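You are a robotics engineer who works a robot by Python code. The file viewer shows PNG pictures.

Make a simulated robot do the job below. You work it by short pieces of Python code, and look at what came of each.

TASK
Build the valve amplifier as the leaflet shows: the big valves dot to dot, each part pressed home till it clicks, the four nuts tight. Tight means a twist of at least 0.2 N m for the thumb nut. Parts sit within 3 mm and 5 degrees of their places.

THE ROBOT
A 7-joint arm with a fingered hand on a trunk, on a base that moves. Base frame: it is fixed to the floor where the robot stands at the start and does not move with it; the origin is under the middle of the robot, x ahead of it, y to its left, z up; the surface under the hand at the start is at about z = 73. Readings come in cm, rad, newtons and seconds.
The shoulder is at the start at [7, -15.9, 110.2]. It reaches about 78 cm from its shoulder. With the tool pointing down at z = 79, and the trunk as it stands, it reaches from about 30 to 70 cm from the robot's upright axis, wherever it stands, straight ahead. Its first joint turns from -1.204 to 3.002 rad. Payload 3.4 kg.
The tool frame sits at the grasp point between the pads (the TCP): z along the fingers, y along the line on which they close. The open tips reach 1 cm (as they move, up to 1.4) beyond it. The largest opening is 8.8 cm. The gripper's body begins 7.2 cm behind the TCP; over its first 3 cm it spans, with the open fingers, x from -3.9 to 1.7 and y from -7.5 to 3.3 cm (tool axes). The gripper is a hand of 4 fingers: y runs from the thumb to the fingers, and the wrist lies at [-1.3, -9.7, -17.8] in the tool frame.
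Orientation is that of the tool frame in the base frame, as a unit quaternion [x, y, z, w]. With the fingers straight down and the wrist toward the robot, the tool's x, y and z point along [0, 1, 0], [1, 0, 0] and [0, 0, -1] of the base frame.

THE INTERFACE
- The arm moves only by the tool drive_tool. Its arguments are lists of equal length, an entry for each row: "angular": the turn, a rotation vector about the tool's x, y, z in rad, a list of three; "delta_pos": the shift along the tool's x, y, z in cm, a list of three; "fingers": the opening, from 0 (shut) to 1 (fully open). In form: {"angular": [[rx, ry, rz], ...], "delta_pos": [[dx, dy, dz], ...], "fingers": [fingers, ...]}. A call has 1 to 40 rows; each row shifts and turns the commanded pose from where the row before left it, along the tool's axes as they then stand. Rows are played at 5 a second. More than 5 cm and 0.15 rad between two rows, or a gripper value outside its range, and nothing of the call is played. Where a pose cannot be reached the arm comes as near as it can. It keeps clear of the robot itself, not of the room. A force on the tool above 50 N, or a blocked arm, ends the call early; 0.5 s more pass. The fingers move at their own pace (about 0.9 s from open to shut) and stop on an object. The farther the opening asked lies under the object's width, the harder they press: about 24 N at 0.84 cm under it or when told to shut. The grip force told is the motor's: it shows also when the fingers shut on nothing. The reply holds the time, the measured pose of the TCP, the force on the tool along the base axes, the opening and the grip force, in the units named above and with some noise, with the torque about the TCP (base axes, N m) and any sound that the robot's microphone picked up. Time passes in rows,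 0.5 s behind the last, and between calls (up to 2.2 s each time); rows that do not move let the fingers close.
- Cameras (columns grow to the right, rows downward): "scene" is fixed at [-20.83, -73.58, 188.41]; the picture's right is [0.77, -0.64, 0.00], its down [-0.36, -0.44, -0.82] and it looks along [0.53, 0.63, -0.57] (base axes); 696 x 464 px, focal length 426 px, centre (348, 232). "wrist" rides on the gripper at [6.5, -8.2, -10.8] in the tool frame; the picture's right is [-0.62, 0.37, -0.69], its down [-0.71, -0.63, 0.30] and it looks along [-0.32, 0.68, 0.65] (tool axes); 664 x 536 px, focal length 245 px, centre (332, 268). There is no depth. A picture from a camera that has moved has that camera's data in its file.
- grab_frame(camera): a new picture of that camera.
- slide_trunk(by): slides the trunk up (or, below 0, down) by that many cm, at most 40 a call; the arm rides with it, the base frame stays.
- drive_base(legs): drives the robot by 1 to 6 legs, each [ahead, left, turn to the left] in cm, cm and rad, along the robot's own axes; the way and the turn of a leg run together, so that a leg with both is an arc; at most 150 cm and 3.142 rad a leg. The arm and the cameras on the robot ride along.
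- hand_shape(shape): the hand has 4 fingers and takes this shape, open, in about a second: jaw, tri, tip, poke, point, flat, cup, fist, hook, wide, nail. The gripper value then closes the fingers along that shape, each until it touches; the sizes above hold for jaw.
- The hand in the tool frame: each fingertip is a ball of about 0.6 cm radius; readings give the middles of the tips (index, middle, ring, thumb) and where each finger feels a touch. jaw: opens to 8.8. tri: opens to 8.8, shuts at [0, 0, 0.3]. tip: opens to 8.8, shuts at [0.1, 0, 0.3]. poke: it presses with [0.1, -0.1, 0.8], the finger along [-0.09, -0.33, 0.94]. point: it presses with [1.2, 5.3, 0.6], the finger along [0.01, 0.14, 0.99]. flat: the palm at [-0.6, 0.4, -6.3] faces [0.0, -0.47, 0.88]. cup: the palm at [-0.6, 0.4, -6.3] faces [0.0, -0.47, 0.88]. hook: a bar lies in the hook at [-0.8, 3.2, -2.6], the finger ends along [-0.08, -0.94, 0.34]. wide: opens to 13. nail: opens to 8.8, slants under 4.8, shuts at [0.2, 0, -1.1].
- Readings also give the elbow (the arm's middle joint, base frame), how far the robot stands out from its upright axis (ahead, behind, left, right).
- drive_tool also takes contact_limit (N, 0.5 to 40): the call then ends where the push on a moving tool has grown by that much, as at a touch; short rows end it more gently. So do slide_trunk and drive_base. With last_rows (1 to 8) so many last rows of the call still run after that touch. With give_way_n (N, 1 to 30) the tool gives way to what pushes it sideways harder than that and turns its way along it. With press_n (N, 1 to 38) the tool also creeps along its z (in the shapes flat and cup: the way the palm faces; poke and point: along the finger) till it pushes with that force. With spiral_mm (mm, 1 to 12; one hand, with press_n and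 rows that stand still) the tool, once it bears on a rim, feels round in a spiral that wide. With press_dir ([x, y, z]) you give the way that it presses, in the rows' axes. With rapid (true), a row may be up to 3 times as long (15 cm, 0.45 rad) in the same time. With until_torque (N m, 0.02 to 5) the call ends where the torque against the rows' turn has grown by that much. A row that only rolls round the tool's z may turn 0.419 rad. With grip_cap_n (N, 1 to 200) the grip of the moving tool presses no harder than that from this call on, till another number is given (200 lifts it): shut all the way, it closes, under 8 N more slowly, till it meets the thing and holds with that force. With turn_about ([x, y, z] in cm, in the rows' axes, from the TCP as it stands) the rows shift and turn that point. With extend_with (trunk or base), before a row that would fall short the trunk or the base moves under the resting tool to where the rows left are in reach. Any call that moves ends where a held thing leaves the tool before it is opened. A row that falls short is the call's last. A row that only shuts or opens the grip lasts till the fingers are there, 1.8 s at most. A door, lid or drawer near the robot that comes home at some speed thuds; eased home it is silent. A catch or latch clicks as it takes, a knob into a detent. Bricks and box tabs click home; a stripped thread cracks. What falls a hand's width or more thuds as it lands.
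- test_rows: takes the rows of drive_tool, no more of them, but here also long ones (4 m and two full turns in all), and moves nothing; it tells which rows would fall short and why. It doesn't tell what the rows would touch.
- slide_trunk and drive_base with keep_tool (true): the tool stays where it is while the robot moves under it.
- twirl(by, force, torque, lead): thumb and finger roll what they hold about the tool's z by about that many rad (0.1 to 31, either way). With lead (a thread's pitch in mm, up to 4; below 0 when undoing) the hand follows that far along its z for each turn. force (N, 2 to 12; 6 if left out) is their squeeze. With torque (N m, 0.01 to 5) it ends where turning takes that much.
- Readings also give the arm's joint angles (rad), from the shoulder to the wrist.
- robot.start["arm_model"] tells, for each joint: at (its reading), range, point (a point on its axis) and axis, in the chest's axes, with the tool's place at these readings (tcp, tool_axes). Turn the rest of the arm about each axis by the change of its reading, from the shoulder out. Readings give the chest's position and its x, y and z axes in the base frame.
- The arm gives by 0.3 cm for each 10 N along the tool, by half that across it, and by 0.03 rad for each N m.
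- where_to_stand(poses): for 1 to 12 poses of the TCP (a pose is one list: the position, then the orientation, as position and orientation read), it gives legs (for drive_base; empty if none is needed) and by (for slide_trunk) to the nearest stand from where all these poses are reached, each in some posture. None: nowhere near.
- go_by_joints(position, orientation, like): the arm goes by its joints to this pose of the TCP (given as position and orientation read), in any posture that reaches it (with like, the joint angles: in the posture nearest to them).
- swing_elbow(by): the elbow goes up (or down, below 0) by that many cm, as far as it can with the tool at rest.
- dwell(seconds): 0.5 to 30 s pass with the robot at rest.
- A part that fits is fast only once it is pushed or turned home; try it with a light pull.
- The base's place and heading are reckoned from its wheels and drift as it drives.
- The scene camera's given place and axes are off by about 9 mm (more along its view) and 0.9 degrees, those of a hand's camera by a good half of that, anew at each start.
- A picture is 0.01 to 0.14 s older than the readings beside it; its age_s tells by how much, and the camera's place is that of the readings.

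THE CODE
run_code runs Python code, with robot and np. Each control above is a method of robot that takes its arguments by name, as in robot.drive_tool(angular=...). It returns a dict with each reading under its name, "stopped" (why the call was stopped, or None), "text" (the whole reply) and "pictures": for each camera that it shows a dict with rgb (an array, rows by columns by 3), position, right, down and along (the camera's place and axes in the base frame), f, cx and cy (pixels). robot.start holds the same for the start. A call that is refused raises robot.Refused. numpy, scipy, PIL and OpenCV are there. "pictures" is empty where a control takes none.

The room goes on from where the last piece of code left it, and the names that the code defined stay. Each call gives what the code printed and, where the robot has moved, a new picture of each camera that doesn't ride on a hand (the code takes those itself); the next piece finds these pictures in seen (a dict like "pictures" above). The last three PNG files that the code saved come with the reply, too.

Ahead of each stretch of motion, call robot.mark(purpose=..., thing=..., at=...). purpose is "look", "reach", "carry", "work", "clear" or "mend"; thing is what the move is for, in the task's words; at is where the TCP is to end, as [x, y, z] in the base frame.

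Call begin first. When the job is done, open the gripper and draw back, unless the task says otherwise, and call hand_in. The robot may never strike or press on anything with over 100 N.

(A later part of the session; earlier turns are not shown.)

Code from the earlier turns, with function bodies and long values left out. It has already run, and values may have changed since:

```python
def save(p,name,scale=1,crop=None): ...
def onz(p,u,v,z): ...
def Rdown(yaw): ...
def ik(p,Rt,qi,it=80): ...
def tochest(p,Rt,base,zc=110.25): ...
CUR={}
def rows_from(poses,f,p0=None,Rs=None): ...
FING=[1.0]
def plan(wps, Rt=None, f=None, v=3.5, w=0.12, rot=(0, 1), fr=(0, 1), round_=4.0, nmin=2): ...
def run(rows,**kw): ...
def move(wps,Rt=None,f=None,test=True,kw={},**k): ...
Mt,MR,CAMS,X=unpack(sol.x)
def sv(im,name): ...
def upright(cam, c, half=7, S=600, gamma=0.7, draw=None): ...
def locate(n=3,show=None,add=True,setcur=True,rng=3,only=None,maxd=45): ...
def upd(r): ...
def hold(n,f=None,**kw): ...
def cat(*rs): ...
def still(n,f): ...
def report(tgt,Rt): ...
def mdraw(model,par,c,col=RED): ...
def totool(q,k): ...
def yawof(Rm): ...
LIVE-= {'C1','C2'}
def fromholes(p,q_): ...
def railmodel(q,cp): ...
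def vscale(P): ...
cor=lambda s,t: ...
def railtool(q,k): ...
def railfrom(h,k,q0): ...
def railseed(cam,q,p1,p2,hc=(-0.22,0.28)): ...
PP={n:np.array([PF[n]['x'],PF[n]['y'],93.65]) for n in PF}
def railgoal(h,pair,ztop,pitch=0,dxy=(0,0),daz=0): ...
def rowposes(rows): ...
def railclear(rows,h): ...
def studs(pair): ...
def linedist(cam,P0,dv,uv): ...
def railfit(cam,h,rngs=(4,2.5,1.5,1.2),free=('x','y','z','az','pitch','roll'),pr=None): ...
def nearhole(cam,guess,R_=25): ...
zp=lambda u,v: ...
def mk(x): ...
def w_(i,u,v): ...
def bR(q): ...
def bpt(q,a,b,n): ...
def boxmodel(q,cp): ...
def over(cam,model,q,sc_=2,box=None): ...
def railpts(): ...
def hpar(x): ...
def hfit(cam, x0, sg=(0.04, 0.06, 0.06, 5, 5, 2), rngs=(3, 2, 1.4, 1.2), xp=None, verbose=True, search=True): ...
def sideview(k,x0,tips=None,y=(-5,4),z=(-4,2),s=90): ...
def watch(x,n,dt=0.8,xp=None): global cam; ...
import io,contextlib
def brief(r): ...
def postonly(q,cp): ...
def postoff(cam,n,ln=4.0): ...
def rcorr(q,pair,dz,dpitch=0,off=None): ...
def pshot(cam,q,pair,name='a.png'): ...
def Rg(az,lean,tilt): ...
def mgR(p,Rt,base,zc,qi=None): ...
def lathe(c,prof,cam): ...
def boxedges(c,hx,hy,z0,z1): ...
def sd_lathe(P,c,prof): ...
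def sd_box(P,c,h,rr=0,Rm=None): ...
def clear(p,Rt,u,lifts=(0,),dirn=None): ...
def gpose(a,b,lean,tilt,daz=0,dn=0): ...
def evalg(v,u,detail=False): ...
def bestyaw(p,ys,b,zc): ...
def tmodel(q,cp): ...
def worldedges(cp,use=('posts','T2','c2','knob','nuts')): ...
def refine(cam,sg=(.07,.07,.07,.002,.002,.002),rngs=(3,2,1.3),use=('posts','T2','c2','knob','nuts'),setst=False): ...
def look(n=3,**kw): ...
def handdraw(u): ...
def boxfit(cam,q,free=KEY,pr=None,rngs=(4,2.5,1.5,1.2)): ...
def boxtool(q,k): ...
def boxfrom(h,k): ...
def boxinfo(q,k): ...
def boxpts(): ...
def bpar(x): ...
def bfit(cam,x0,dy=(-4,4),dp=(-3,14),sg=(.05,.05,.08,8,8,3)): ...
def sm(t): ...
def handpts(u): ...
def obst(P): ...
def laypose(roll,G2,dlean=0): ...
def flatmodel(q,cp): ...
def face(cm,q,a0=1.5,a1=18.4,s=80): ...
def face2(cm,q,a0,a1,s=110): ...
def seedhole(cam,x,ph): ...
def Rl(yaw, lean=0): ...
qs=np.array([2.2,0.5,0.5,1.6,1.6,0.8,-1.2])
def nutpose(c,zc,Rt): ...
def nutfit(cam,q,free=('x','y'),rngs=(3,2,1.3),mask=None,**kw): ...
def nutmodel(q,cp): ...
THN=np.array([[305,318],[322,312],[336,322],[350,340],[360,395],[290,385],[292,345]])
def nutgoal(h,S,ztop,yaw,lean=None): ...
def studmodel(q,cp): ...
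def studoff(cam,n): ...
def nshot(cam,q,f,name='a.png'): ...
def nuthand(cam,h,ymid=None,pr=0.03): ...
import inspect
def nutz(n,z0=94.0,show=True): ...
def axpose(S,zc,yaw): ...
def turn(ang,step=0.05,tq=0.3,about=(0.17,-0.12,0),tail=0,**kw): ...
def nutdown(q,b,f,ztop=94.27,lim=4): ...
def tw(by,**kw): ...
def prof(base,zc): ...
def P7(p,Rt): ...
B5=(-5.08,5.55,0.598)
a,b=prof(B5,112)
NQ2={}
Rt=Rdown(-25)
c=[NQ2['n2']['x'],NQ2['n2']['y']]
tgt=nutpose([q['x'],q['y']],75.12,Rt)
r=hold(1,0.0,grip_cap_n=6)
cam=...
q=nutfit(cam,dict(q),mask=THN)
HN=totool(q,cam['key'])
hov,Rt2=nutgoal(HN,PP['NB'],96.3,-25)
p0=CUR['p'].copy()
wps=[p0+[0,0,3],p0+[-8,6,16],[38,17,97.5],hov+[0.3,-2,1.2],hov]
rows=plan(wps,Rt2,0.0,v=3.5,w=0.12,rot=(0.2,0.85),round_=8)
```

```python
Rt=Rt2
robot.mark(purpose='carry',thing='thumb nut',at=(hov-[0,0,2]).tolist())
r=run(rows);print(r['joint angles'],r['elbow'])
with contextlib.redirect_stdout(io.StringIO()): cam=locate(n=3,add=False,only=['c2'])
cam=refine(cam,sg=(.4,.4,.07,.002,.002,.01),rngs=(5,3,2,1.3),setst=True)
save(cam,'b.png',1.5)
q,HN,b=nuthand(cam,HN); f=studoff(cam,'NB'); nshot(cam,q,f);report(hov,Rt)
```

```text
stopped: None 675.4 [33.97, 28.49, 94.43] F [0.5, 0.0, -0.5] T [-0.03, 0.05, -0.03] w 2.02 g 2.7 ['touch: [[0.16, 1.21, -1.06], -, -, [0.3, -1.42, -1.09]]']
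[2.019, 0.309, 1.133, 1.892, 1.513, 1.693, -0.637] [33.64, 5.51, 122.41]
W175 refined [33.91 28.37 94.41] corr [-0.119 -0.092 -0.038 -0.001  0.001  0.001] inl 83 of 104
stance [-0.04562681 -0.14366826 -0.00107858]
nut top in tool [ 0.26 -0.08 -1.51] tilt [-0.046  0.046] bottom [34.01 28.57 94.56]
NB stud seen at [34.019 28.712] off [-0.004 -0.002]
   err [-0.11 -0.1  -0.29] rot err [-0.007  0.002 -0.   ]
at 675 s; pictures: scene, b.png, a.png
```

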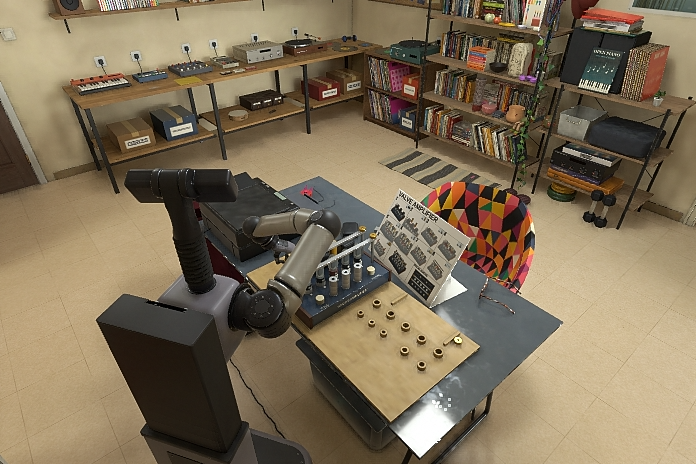

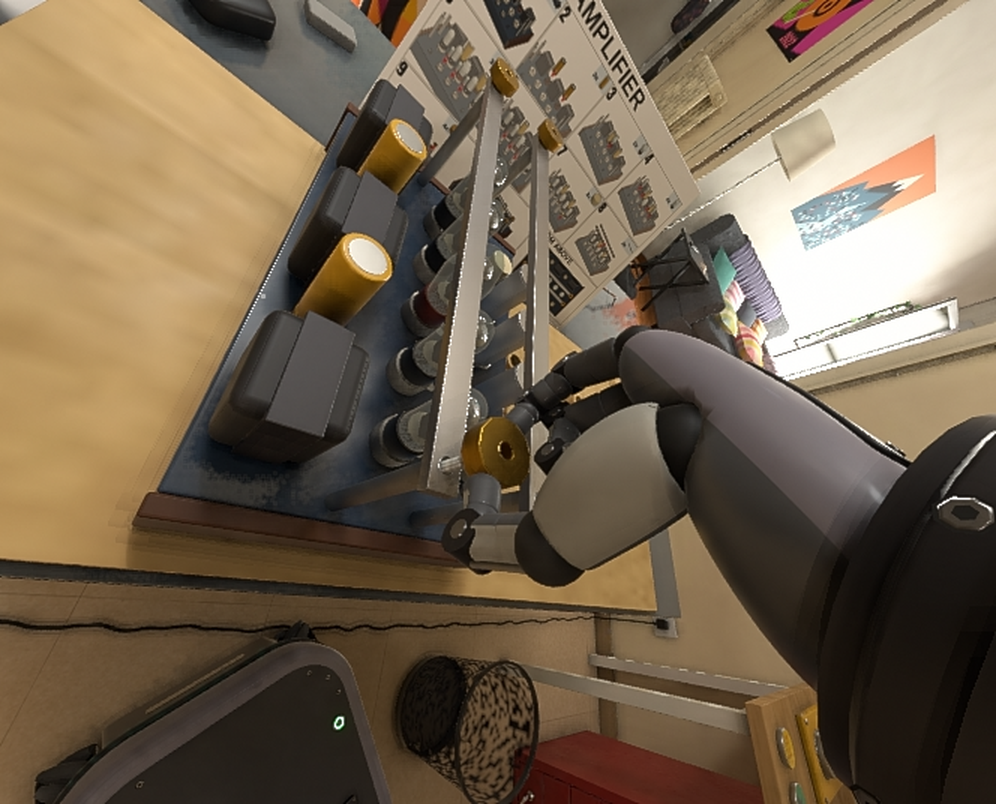

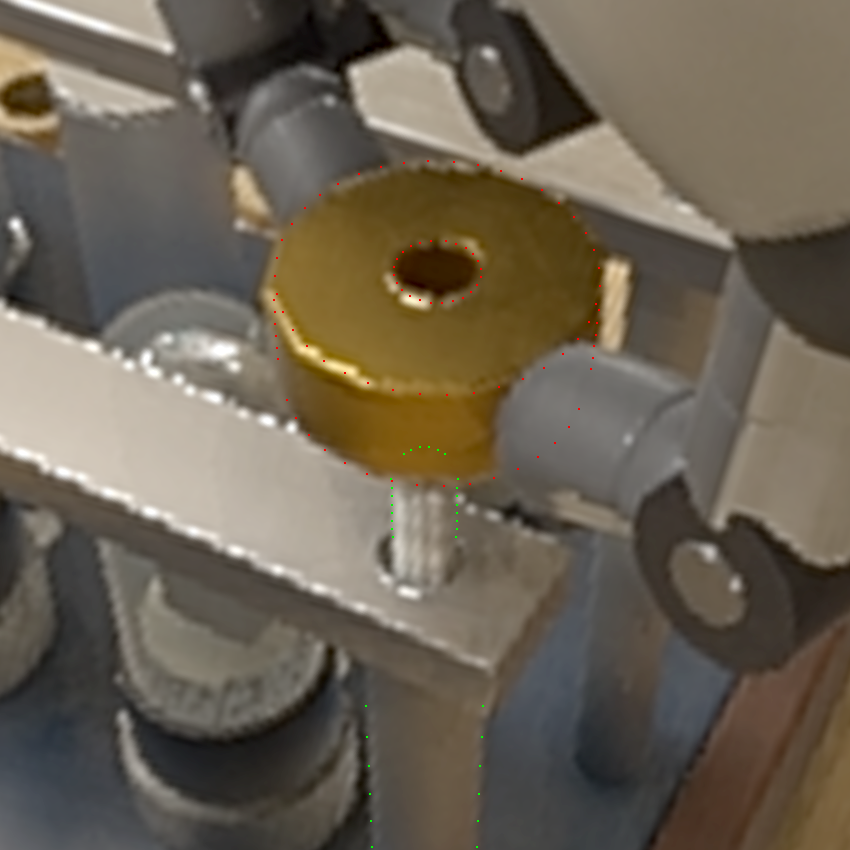

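```python
b=b+np.array([-0.015,0.015,0])
r=nutdown(q,b,f)
cam=look(); q,HN,b=nuthand(cam,HN); nshot(cam,q,f)
```

```text
stopped: None 677.1 [33.98, 28.57, 92.88] F [1.9, -1.2, 0.1] T [0.03, 0.02, -0.04] w 2.09 g 3.2 ['mean force: [1.43, -0.98, 0.39]', 'touch: [[0.02, 1.27, -0.99], -, -, [0.3, -1.35, -1.07]]']
W176 refined [33.95 28.45 92.79] corr [-0.003  0.031 -0.036  0.     0.001  0.001] inl 84 of 97
nut top in tool [ 0.3  -0.09 -1.55] tilt [-0.038  0.071] bottom [34.06 28.67 92.99]
at 678 s; pictures: scene, a.png
```

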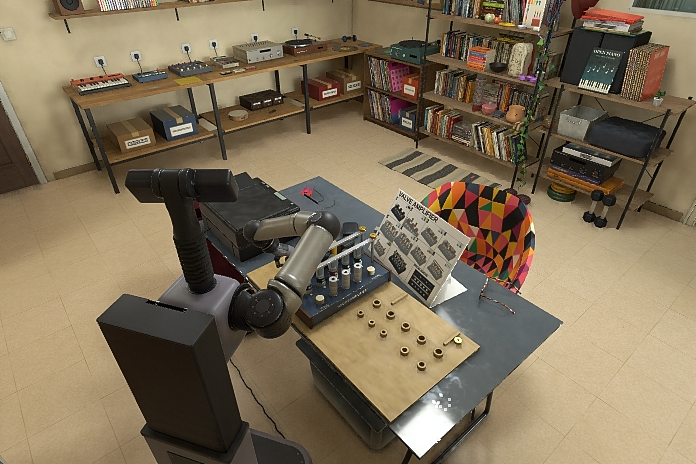

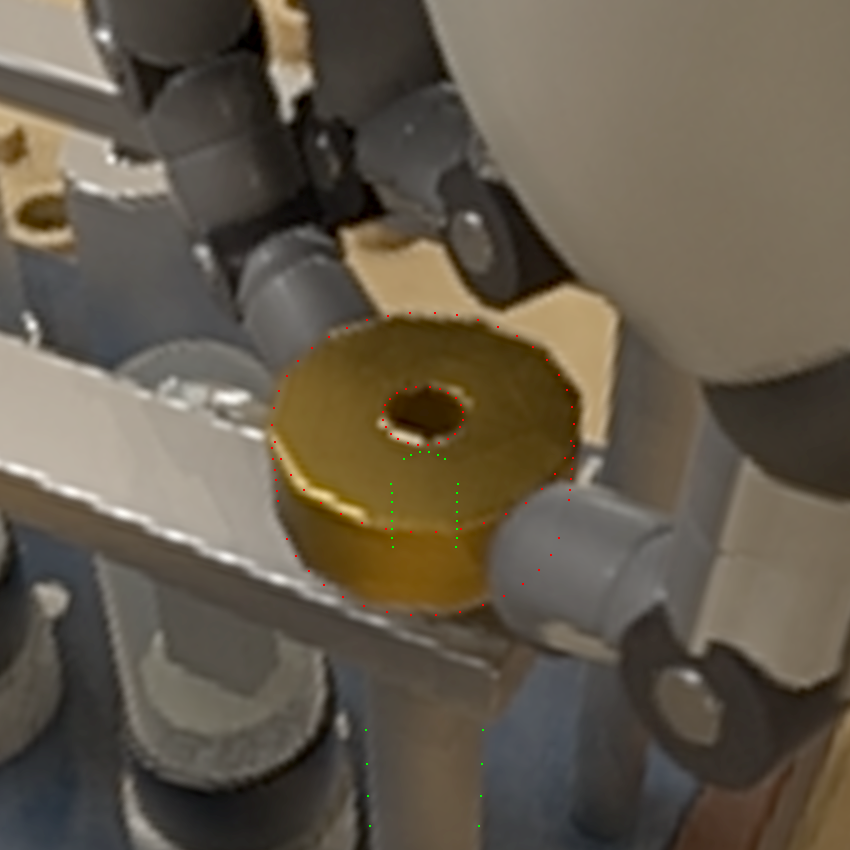

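```python
tgt,Rt=axpose(PP['NB'],93.9,-25)
robot.mark(purpose='work',thing='thumb nut',at=(tgt-[0,0,0.35]).tolist())
FING[0]=0.36
r=run(cat(still(1,0.36),rows_from([(tgt,Rt)],[0.36])));report(tgt,Rt)
cam=look()
q=nutfit(cam,dict(q),free=('x','y','z','tx','ty'),mask=THN,prior=dict(tx=.05,ty=.05,x=.03,y=.03));nshot(cam,q,f)
```

```text
stopped: None 679.0 [33.96, 28.6, 92.76] F [0.7, 1.0, -0.2] T [-0.01, -0.04, 0.0] w 3.18 g 0.0 []
   err [-0.11 -0.04 -0.02] rot err [0.001 0.003 0.001]
W177 refined [33.94 28.51 92.74] corr [-0.041  0.021 -0.021  0.     0.001  0.   ] inl 81 of 97
{'x': '33.970±0.025', 'y': '28.779±0.035', 'z': '94.343±0.041', 'tx': '-0.039±0.013', 'ty': '-0.018±0.010'} inl 0.58
at 679 s; pictures: scene, a.png
```

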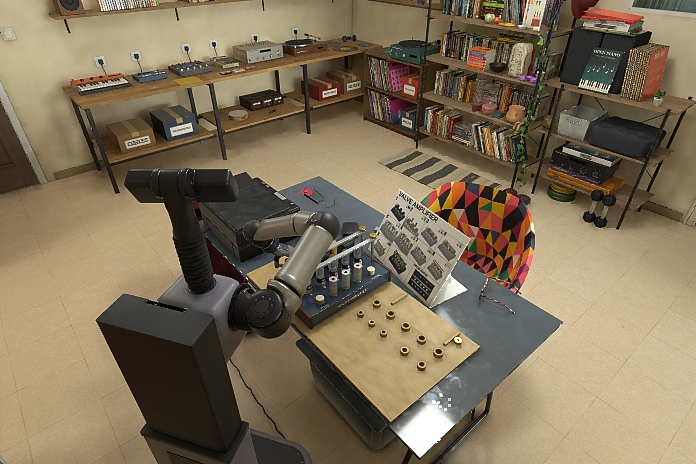

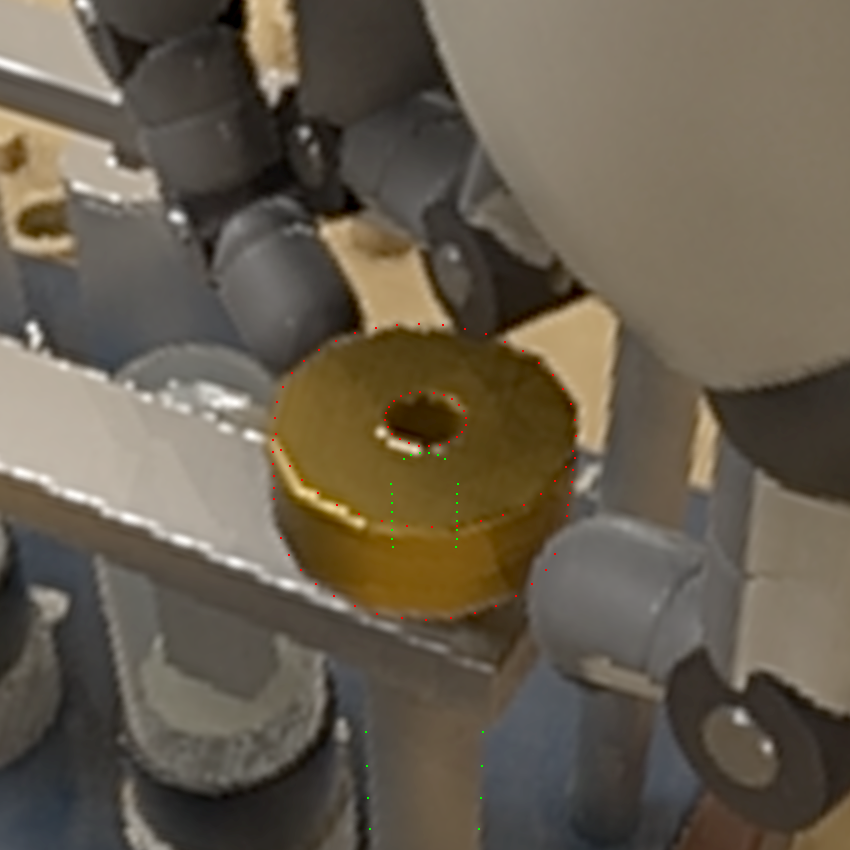

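```python
r=tw(16,force=6)
q=nutz('NB',93.95)
```

```text
{'stopped': None, 'clock': 739.0, 'position': [34.14, 28.81, 92.44], 'mean force': [0.94, -0.28, 0.12], 'wrist_torque': [-0.02, -0.02, 0.02], 'width': 2.79, 'fingers rolled': 15.987, 'strokes': 29, 'fingertips': [[0.91, 2.08, -1.0], [-0.66, -0.32, -4.0], [-2.12, -0.48, -4.68], [-0.4, -2.04, -1.1]]} []
W178 refined [33.97 28.56 92.53] corr [-0.122 -0.076 -0.02  -0.001  0.001  0.001] inl 77 of 97
[np.float64(93.31), np.float64(93.42), np.float64(93.51), np.float64(93.5), np.float64(93.89), np.float64(93.91), np.float64(93.91), np.float64(93.91), np.float64(93.92), np.float64(93.94), np.float64(94.17), np.float64(94.43), np.float64(94.52)]
{'x': '34.008±0.011', 'y': '28.716±0.010', 'z': '93.920±0.014'} inl 0.48
at 739 s; pictures: scene, b.png
```

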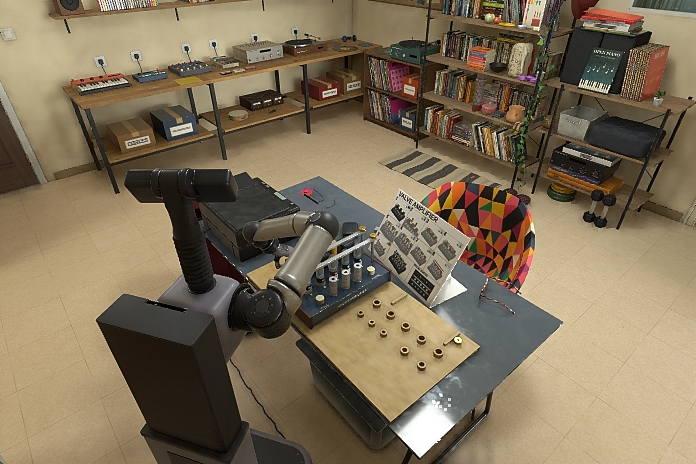

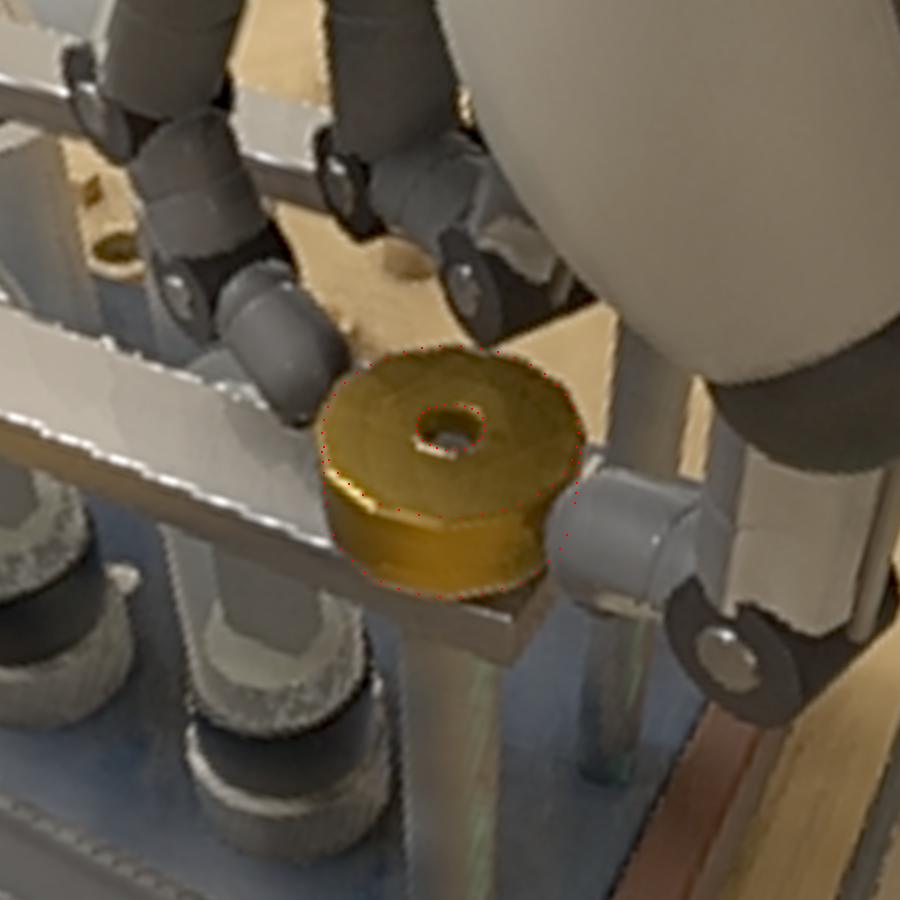

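```python
r=tw(8,force=6,torque=0.05)
q=nutz('NB',93.88)
print(CUR['R'].T@(np.r_[PP['NB'][:2],93.4]-CUR['p']))
```

```text
{'stopped': 'the twist at the wrist rose to the torque asked for', 'clock': 744.0, 'position': [34.15, 28.82, 92.44], 'mean force': [-0.35, -0.41, 0.02], 'wrist_torque': [0.0, -0.01, 0.01], 'width': 2.91, 'fingers rolled': 0.576, 'strokes': 1, 'fingertips': [[0.29, 2.06, -1.0], [-0.78, -0.3, -4.29], [-2.12, -0.62, -4.81], [0.37, -2.1, -1.1]]} ['stopped: the twist at the wrist rose to the torque asked for']
W179 refined [33.99 28.56 92.53] corr [-0.113 -0.08  -0.018 -0.001  0.001  0.001] inl 78 of 98
[np.float64(93.28), np.float64(93.42), np.float64(93.5), np.float64(93.83), np.float64(93.89), np.float64(93.9), np.float64(93.91), np.float64(93.91), np.float64(93.91), np.float64(93.92), np.float64(94.4), np.float64(94.41), np.float64(94.41)]
{'x': '34.020±0.008', 'y': '28.714±0.009', 'z': '93.907±0.012'} inl 0.45
[ 0.15198464 -0.03408561 -0.8661024 ]
at 744 s; pictures: scene, b.png
```

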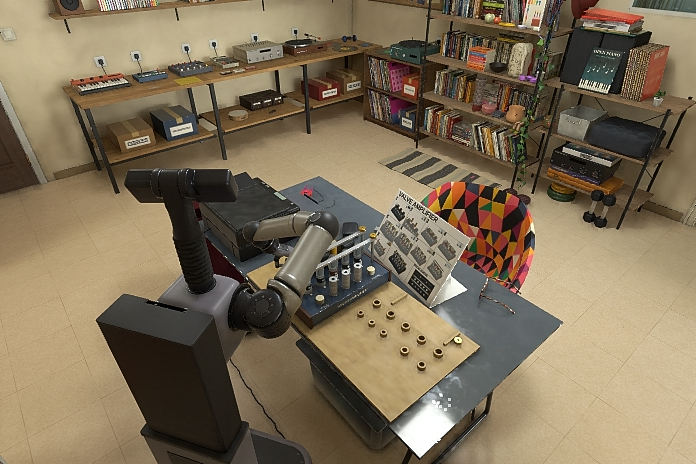

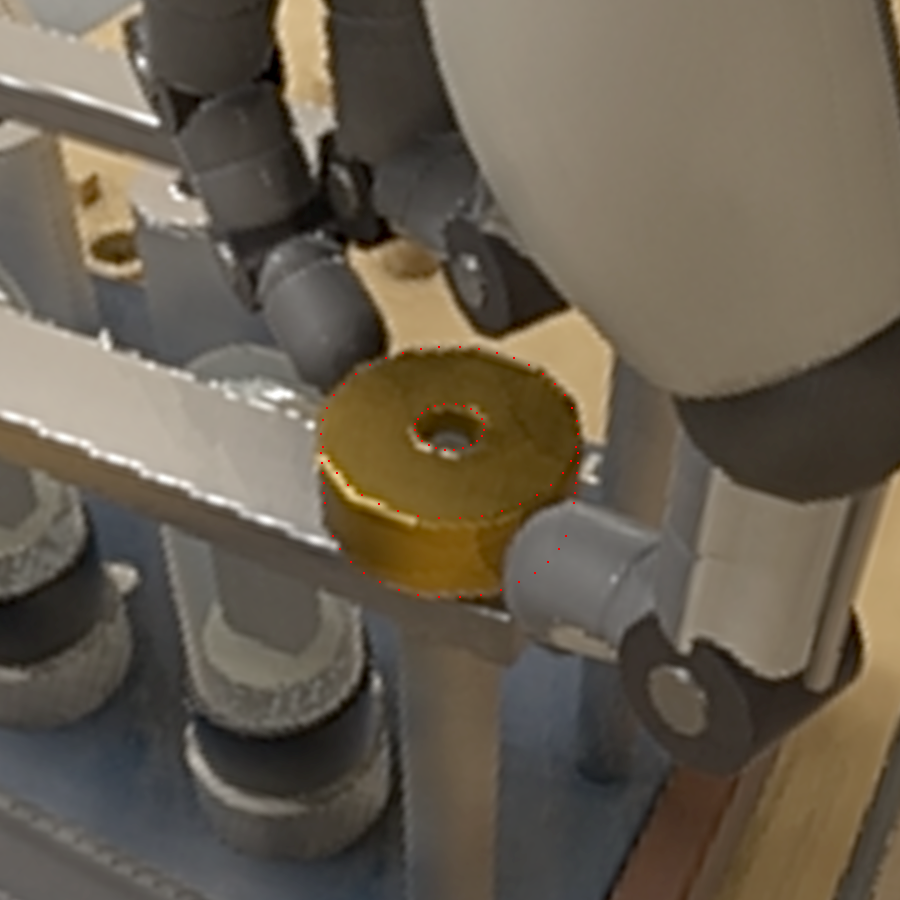

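```python
r=hold(2,0.0,grip_cap_n=200);print(r['fingertips'],r.get('touch'))
r=turn(0.8,0.05,0.29,about=(0.15,-0.06,0))
cam=look();sv(upright(cam,np.r_[PP['NB'][:2],93.6],half=4.5,S=900)[0],'a.png')
```

```text
stopped: None 745.2 [34.15, 28.83, 92.44] F [0.8, 0.5, 1.8] T [0.02, 0.04, 0.01] w 2.09 g 11.1 ['mean force: [-0.14, -0.01, -0.21]', 'touch: [[0.35, 1.31, -0.76], -, -, [-0.14, -1.25, -0.7]]']
[[0.2, 1.6, -1.04], [-0.67, -0.25, -4.5], [-2.14, -0.59, -4.92], [0.15, -1.8, -1.08]] [[0.35, 1.31, -0.76], None, None, [-0.14, -1.25, -0.7]]
stopped: None 749.0 [33.84, 28.82, 92.44] F [-1.1, 0.5, 1.3] T [0.08, 0.03, 0.03] w 1.82 g 24.1 ['touch: [[0.31, 1.23, -0.73], -, -, [0.06, -1.24, -0.6]]']
yaw -70.6 [[0.15, 1.48, -0.93], [-0.69, -0.17, -4.91], [-2.11, -0.44, -5.52], [0.22, -1.73, -1.12]] [[0.31, 1.23, -0.73], None, None, [0.06, -1.24, -0.6]]
W180 refined [33.83 28.57 92.55] corr [-0.046 -0.063  0.023  0.     0.001  0.001] inl 69 of 86
at 749 s; pictures: scene, a.png
```

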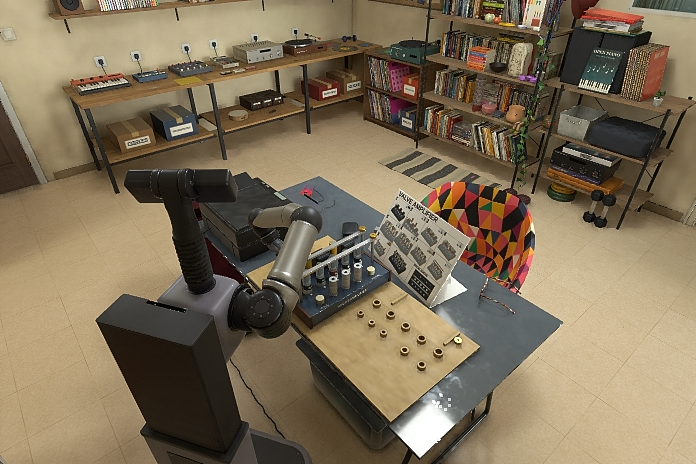

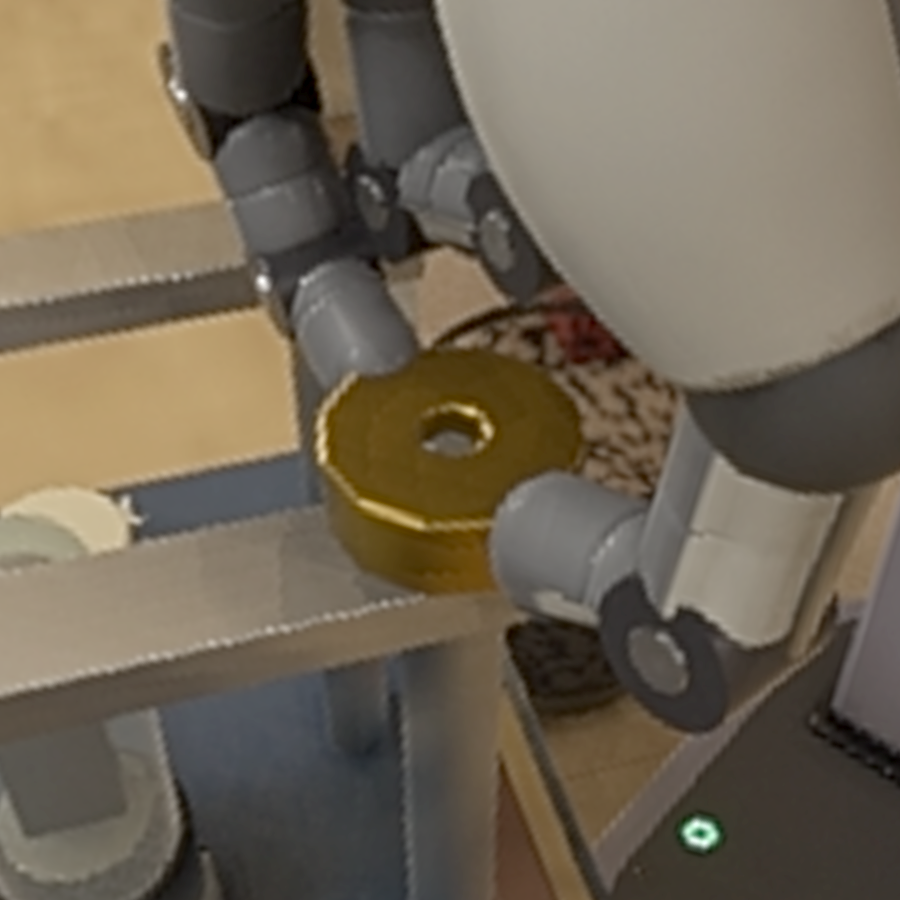

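```python
r=tw(8,force=8,torque=0.08)
print(yawof(CUR['R']))
q=nutz('NB',93.88)
print(CUR['R'].T@(np.r_[PP['NB'][:2],93.4]-CUR['p']))
```

```text
{'stopped': 'the twist at the wrist rose to the torque asked for', 'clock': 762.5, 'position': [33.87, 28.79, 92.55], 'mean force': None, 'wrist_torque': [0.0, -0.02, -0.05], 'width': 2.61, 'fingers rolled': 2.583, 'strokes': 5, 'fingertips': [[0.14, 1.99, -0.97], [-0.71, -0.23, -4.44], [-2.08, -0.52, -4.9], [0.23, -2.11, -1.06]]} ['stopped: the twist at the wrist rose to the torque asked for']
-70.72286368853273
W181 refined [33.89 28.54 92.46] corr [-0.022 -0.109 -0.036  0.     0.001  0.001] inl 65 of 85
[np.float64(93.21), np.float64(93.53), np.float64(93.54), np.float64(93.79), np.float64(93.8), np.float64(93.86), np.float64(93.89), np.float64(93.89), np.float64(93.89), np.float64(94.16), np.float64(94.32), np.float64(94.33), np.float64(94.54)]
{'x': '34.023±0.008', 'y': '28.938±0.037', 'z': '94.035±0.035'} inl 0.51
[ 0.18619166 -0.12275147 -0.93883413]
at 763 s; pictures: scene, b.png
```

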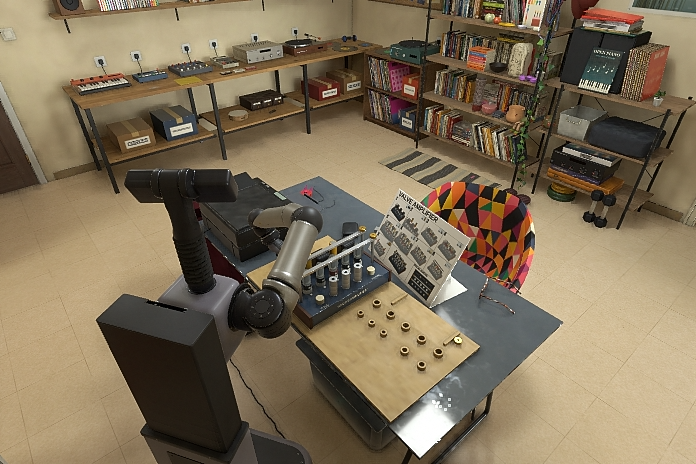

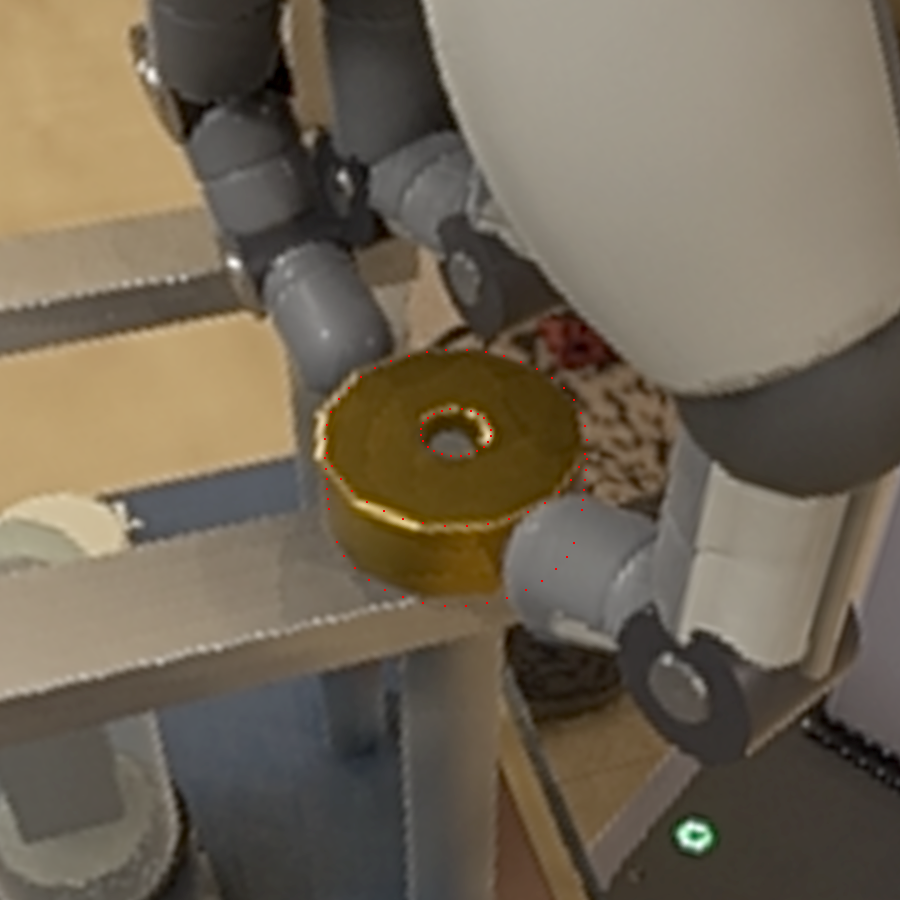

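```python
print(robot.test_rows(angular=[[0,0,0.05]]*16,delta_pos=[[0,0,0]]*16,fingers=[0.3]*16)['text'])
r=hold(3,0.0,grip_cap_n=200);print(r['fingertips'],r.get('touch'))
r=turn(0.75,0.05,0.29,about=(0.17,-0.1,0))
cam=look();sv(upright(cam,np.r_[PP['NB'][:2],93.6],half=4.5,S=900)[0],'a.png')
```

```text
every row is in reach
fingertips at the last pose, as now bent (base frame): [[33.1, 27.0, 93.5], [33.4, 29.3, 96.6], [32.2, 30.2, 97.2], [35.0, 30.6, 93.5]]
stopped: None 764.1 [33.82, 28.78, 92.45] F [-1.8, 0.5, 1.3] T [0.0, -0.02, -0.12] w 1.98 g 23.8 ['mean force: [-0.97, -0.14, 0.55]', 'touch: [[0.64, 1.12, -0.57], -, -, [0.06, -1.42, -0.64]]']
[[0.38, 1.61, -0.96], [-0.62, -0.3, -4.71], [-2.05, -0.64, -5.16], [0.21, -1.81, -1.15]] [[0.64, 1.12, -0.57], None, None, [0.06, -1.42, -0.64]]
stopped: stopped in row 10: the torque grew by the amount asked; the commanded pose is now the measured one 767.6 [33.57, 28.96, 92.56] F [-4.3, 0.9, 0.7] T [-0.03, 0.02, 0.16] w 1.83 g 23.2 ['touch: [[0.2, 1.19, -0.67], -, -, [0.19, -1.36, -0.82]]', 'stopped in row 10: the torque grew by the amount asked; the commanded pose is now the measured one']
yaw -94.6 [[0.32, 1.49, -1.08], [-0.65, -0.2, -4.91], [-2.07, -0.45, -5.46], [0.41, -1.72, -1.08]] [[0.2, 1.19, -0.67], None, None, [0.19, -1.36, -0.82]]
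W182 refined [33.54 28.66 92.53] corr [-0.02  -0.145  0.007  0.001  0.001 -0.001] inl 43 of 46
at 768 s; pictures: scene, a.png
```

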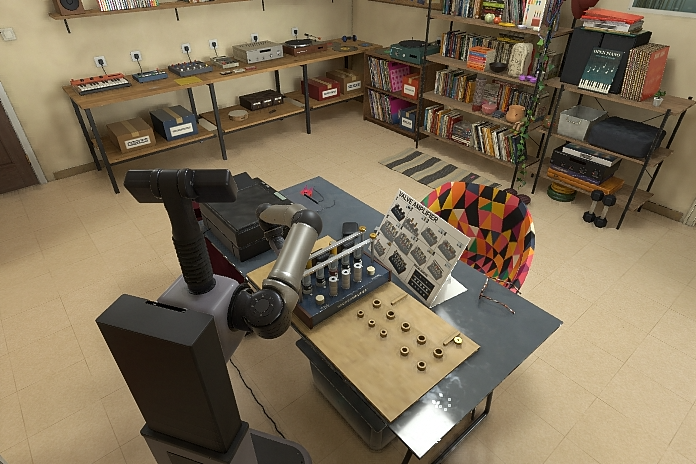

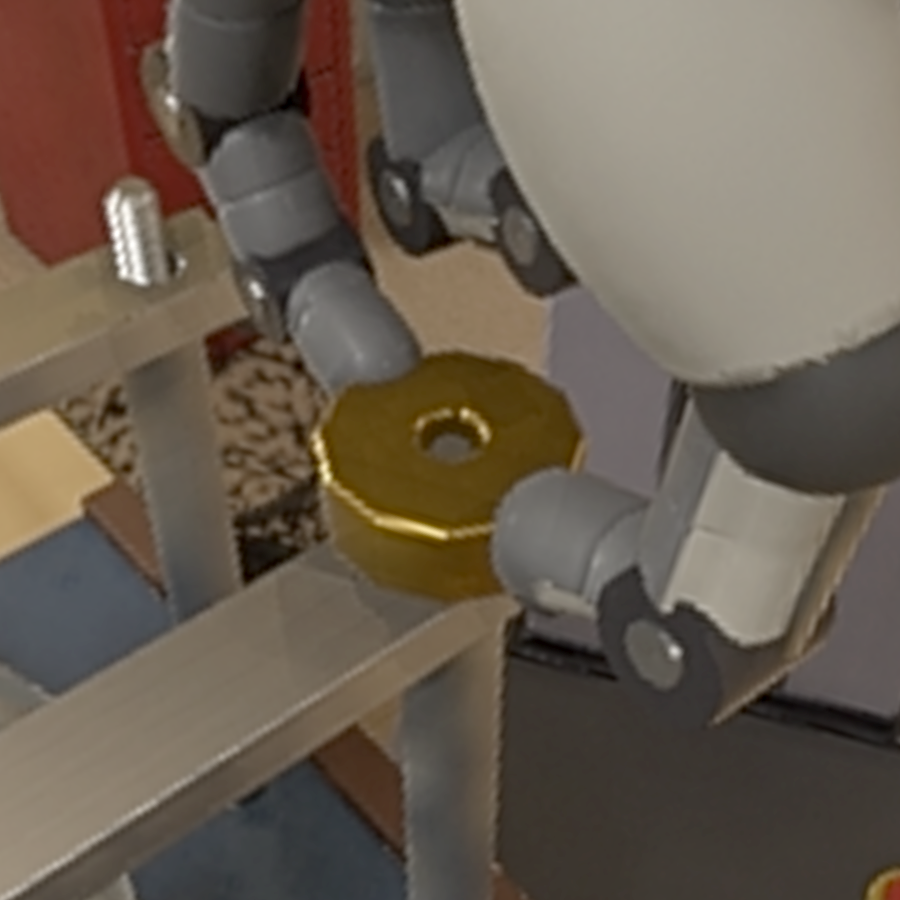

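```python
print(robot.test_rows(angular=[[0,0,0.04]]*10,delta_pos=[[0,0,0]]*10,fingers=[0.0]*10)['text'])
r=turn(0.36,0.03,0.14,about=(0.35,-0.1,0))
cam=look();sv(upright(cam,np.r_[PP['NB'][:2],93.6],half=4.5,S=900)[0],'a.png')
```

```text
every row is in reach
fingertips at the last pose, as now bent (base frame): [[33.5, 27.4, 93.5], [33.3, 29.4, 97.4], [32.1, 30.2, 98.0], [35.0, 30.2, 93.6]]
stopped: stopped in row 5: the torque grew by the amount asked; the commanded pose is now the measured one 771.6 [33.67, 28.92, 92.47] F [-1.7, -0.3, 1.6] T [-0.01, 0.0, 0.26] w 1.88 g 23.9 ['touch: [[0.01, 1.2, -0.65], -, -, [0.15, -1.37, -0.79]]', 'stopped in row 5: the torque grew by the amount asked; the commanded pose is now the measured one']
yaw -98.4 [[0.34, 1.5, -0.97], [-0.65, -0.2, -4.91], [-2.07, -0.45, -5.46], [0.37, -1.7, -1.11]] [[0.01, 1.2, -0.65], None, None, [0.15, -1.37, -0.79]]
W183 refined [33.67 28.65 92.53] corr [ 0.071 -0.09  -0.018 -0.     0.     0.   ] inl 40 of 44
at 772 s; pictures: scene, a.png
```

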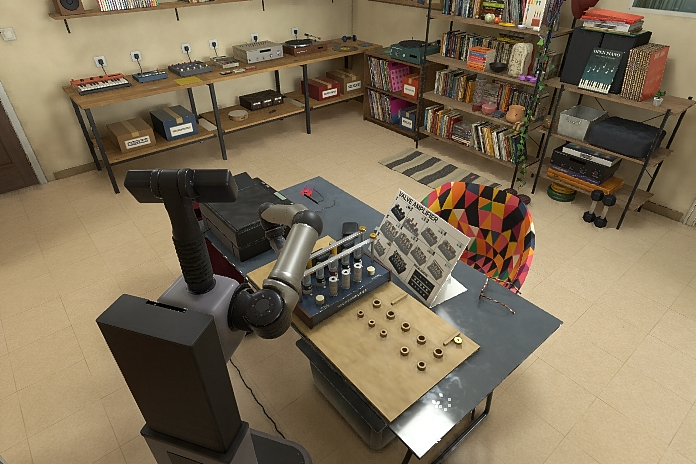

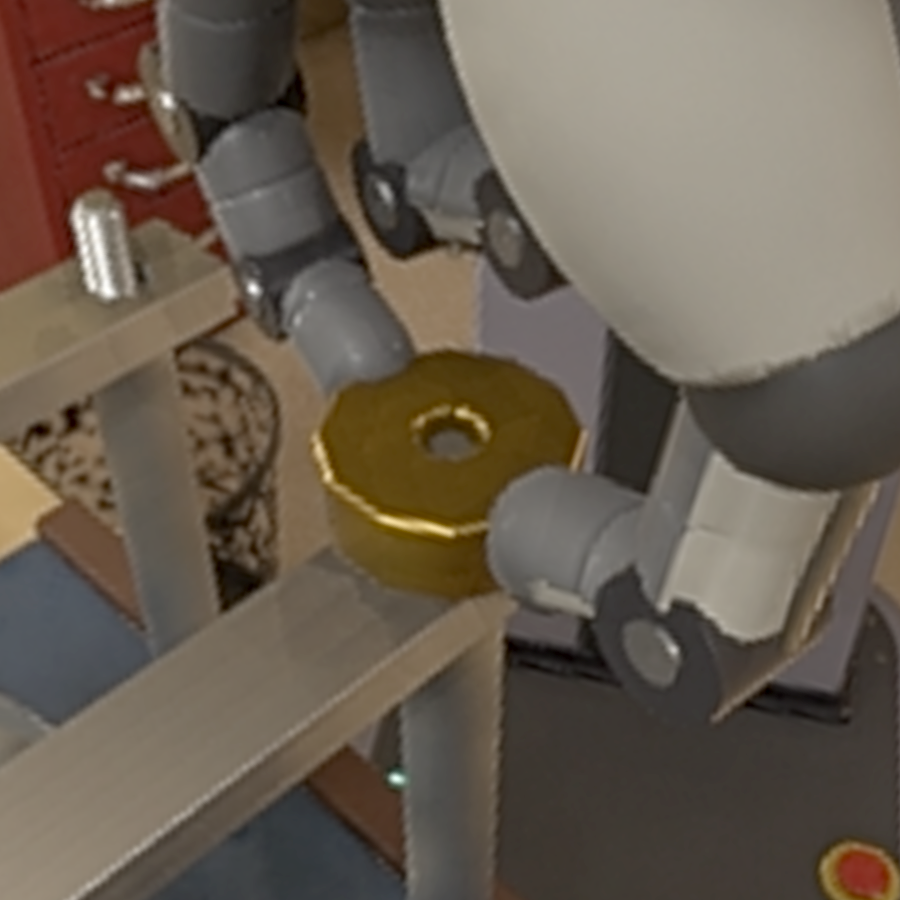

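```python
g=robot.grab_frame(camera='wrist');print([k for k in g if k!='pictures'], g.get('wrist_torque'))
r=upd(robot.dwell(seconds=0.5));print(r['wrist_torque'],r.get('mean force'),[k for k in r if 'mean' in k])
Rt=Rdown(0);c=[NQ2['n3']['x'],NQ2['n3']['y']];tgt=nutpose(c,75.15,Rt);hov=tgt+[0,0,3.0]
p0=CUR['p'].copy()
FING[0]=0.42
rowsA=cat(still(1,0.42),plan([p0+[0,0,4]],None,0.42,v=2.5));FING[0]=0.0
print(robot.test_rows(**rowsA)['text'])
```

```text
['stopped', 'text', 'taken'] None
[-0.02, -0.03, 0.24] [-2.37, -0.21, 0.63] ['mean force']
every row is in reach
fingertips at the last pose, as now bent (base frame): [[33.8, 27.4, 97.5], [33.1, 29.2, 101.4], [31.7, 29.6, 102.0], [34.3, 30.5, 97.6]]
at 775 s; pictures: scene
```

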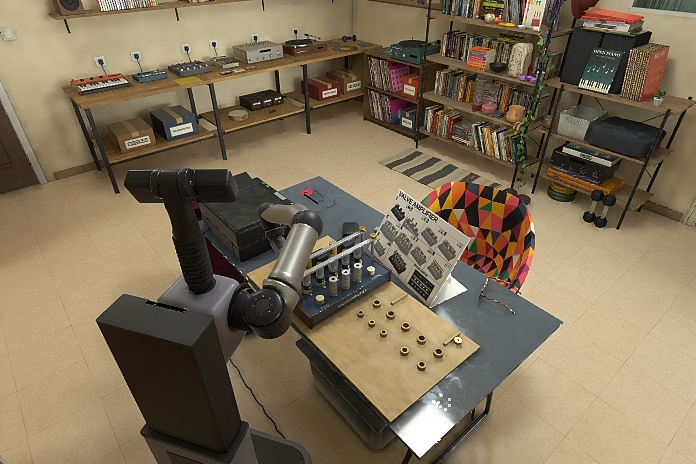

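```python
robot.mark(purpose='clear',thing='thumb nut',at=(p0+[0,0,4]).tolist())
r=run(rowsA)
robot.mark(purpose='reach',thing='thumb nut',at=tgt.tolist())
r=move([[40,14,97],hov+[-2,2,9],hov],Rt,0.42,v=3.8,w=0.13,rot=(0.05,0.85),round_=8)
with contextlib.redirect_stdout(io.StringIO()): cam=locate(n=3,add=False,only=['c2'])
q=nutfit(cam,dict(x=c[0],y=c[1],z=75.58,tx=0,ty=0,h=1.1),mask=THN,rngs=(6,4,3,2,1.3));report(hov,Rt)
sv(upright(cam,np.r_[c,75.5],half=5.5,S=850,draw=mdraw(nutmodel,q,cam))[0],'b.png')
```

```text
stopped: None 777.2 [33.74, 28.94, 96.49] F [-0.1, -1.0, 0.1] T [0.0, 0.02, -0.01] w 3.75 g 0.1 []
TEST: would fall short: row 19, 21 (row 19: joint 7 at its end (1 is at the shoulder); short by 0.5 cm and 0.0 rad; another posture of the arm reaches the last pose; with extend_with the robot looks for a place from which the rows are in reach)
fingertips at the last pose, as now bent (base frame): [[70.5, -21.5, 77.9], [67.8, -22.3, 80.9], [67.5, -23.7, 81.6], [65.5, -21.5, 78.1]]
Traceback (most recent call last):
  File "code236", line 4, in <module>
    r=move([[40,14,97],hov+[-2,2,9],hov],Rt,0.42,v=3.8,w=0.13,rot=(0.05,0.85),round_=8)
  File "code10", line 8, in move
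    raise Exception('test failed')
Exception: test failed
at 777 s; pictures: scene
```

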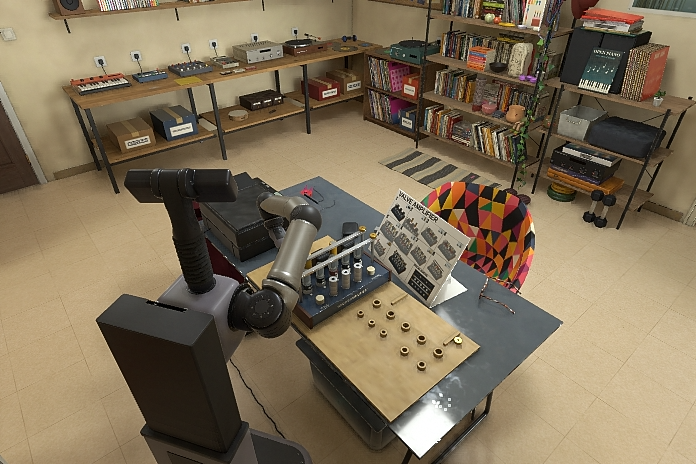

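```python
print(CUR['r']['joint angles'])
for y in (0,-4,-8):
    Rt=Rdown(y);tgt=nutpose(c,75.15,Rt);hov=tgt+[0,0,3.0]
    print(y,np.round(ik(*tochest(tgt,Rt,B5,112),qs,70)[0],2))
    for nm,w,ro in [('a',[[40,14,97],hov+[-2,2,9],hov,tgt],(0.05,0.85)),('b',[[40,14,97],hov+[-2,2,9],hov,tgt],(0.05,0.5)),('c',[[40,14,97],hov+[-2,2,9],hov,tgt],(0.3,0.95)),('d',[[38,12,96.5],[52,-10,82],hov+[-1,1,2],hov,tgt],(0.05,0.9))]:
        rows=plan(w,Rt,0.42,v=3.5,w=0.13,rot=ro,round_=8);t=robot.test_rows(**rows)
        print('  ',nm,len(rows['fingers']),t['text'].split('\n')[0][:150])
```

```text
[2.032, 0.094, 0.974, 1.307, 2.278, 1.866, 0.133]
0 [ 1.45  0.84 -0.34  0.63  1.29 -0.48 -1.15]
   a 24 would fall short: row 21, 22, 24 (row 21: joint 7 at its end (1 is at the shoulder); short by 0.6 cm and 0.0 rad; another posture of the arm reaches t
   b 33 every row is in reach
   c 24 would fall short: row 22 (row 22: joint 7 at its end (1 is at the shoulder); short by 1.7 cm and 0.035 rad; another posture of the arm reaches the las
   d 24 every row is in reach
-4 [ 1.48  0.81 -0.37  0.68  1.31 -0.43 -1.1 ]
   a 24 every row is in reach
   b 32 every row is in reach
   c 24 every row is in reach
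   d 24 every row is in reach
-8 [ 1.49  0.77 -0.44  0.71  1.36 -0.4  -1.04]
   a 24 every row is in reach
   b 31 every row is in reach
   c 24 every row is in reach
   d 24 every row is in reach
at 777 s; pictures: scene
```

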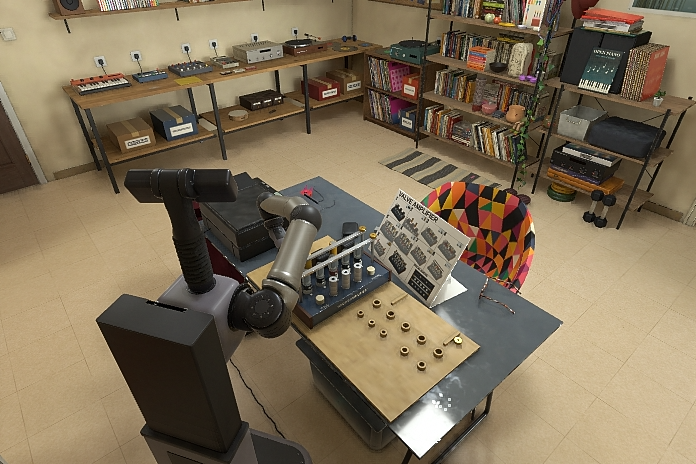

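```python
Rt=Rdown(-5);tgt=nutpose(c,75.15,Rt);hov=tgt+[0,0,3.0]
robot.mark(purpose='reach',thing='thumb nut',at=tgt.tolist())
r=move([[38,12,96.5],[52,-10,82.5],hov+[-1,1,2],hov],Rt,0.42,v=3.5,w=0.13,rot=(0.05,0.9),round_=8);print(r['joint angles'])
with contextlib.redirect_stdout(io.StringIO()): cam=locate(n=3,add=False,only=['c2'])
q=nutfit(cam,dict(x=c[0],y=c[1],z=75.58,tx=0,ty=0,h=1.1),mask=THN,rngs=(6,4,3,2,1.3));report(hov,Rt)
sv(upright(cam,np.r_[c,75.5],half=5.5,S=850,draw=mdraw(nutmodel,q,cam))[0],'b.png')
```

```text
stopped: None 782.4 [67.93, -21.64, 76.69] F [0.8, 0.0, 0.7] T [-0.03, 0.01, 0.04] w 3.75 g 0.2 []
   rows 23 err [ 0.    0.08 -0.31] rot err [0.003 0.006 0.001]
[1.719, 0.838, -0.374, 0.834, 1.101, -0.367, -1.063]
{'x': '67.663±0.009', 'y': '-21.717±0.008'} inl 0.42
   err [ 0.    0.1  -0.19] rot err [0.004 0.006 0.001]
at 782 s; pictures: scene, b.png
```

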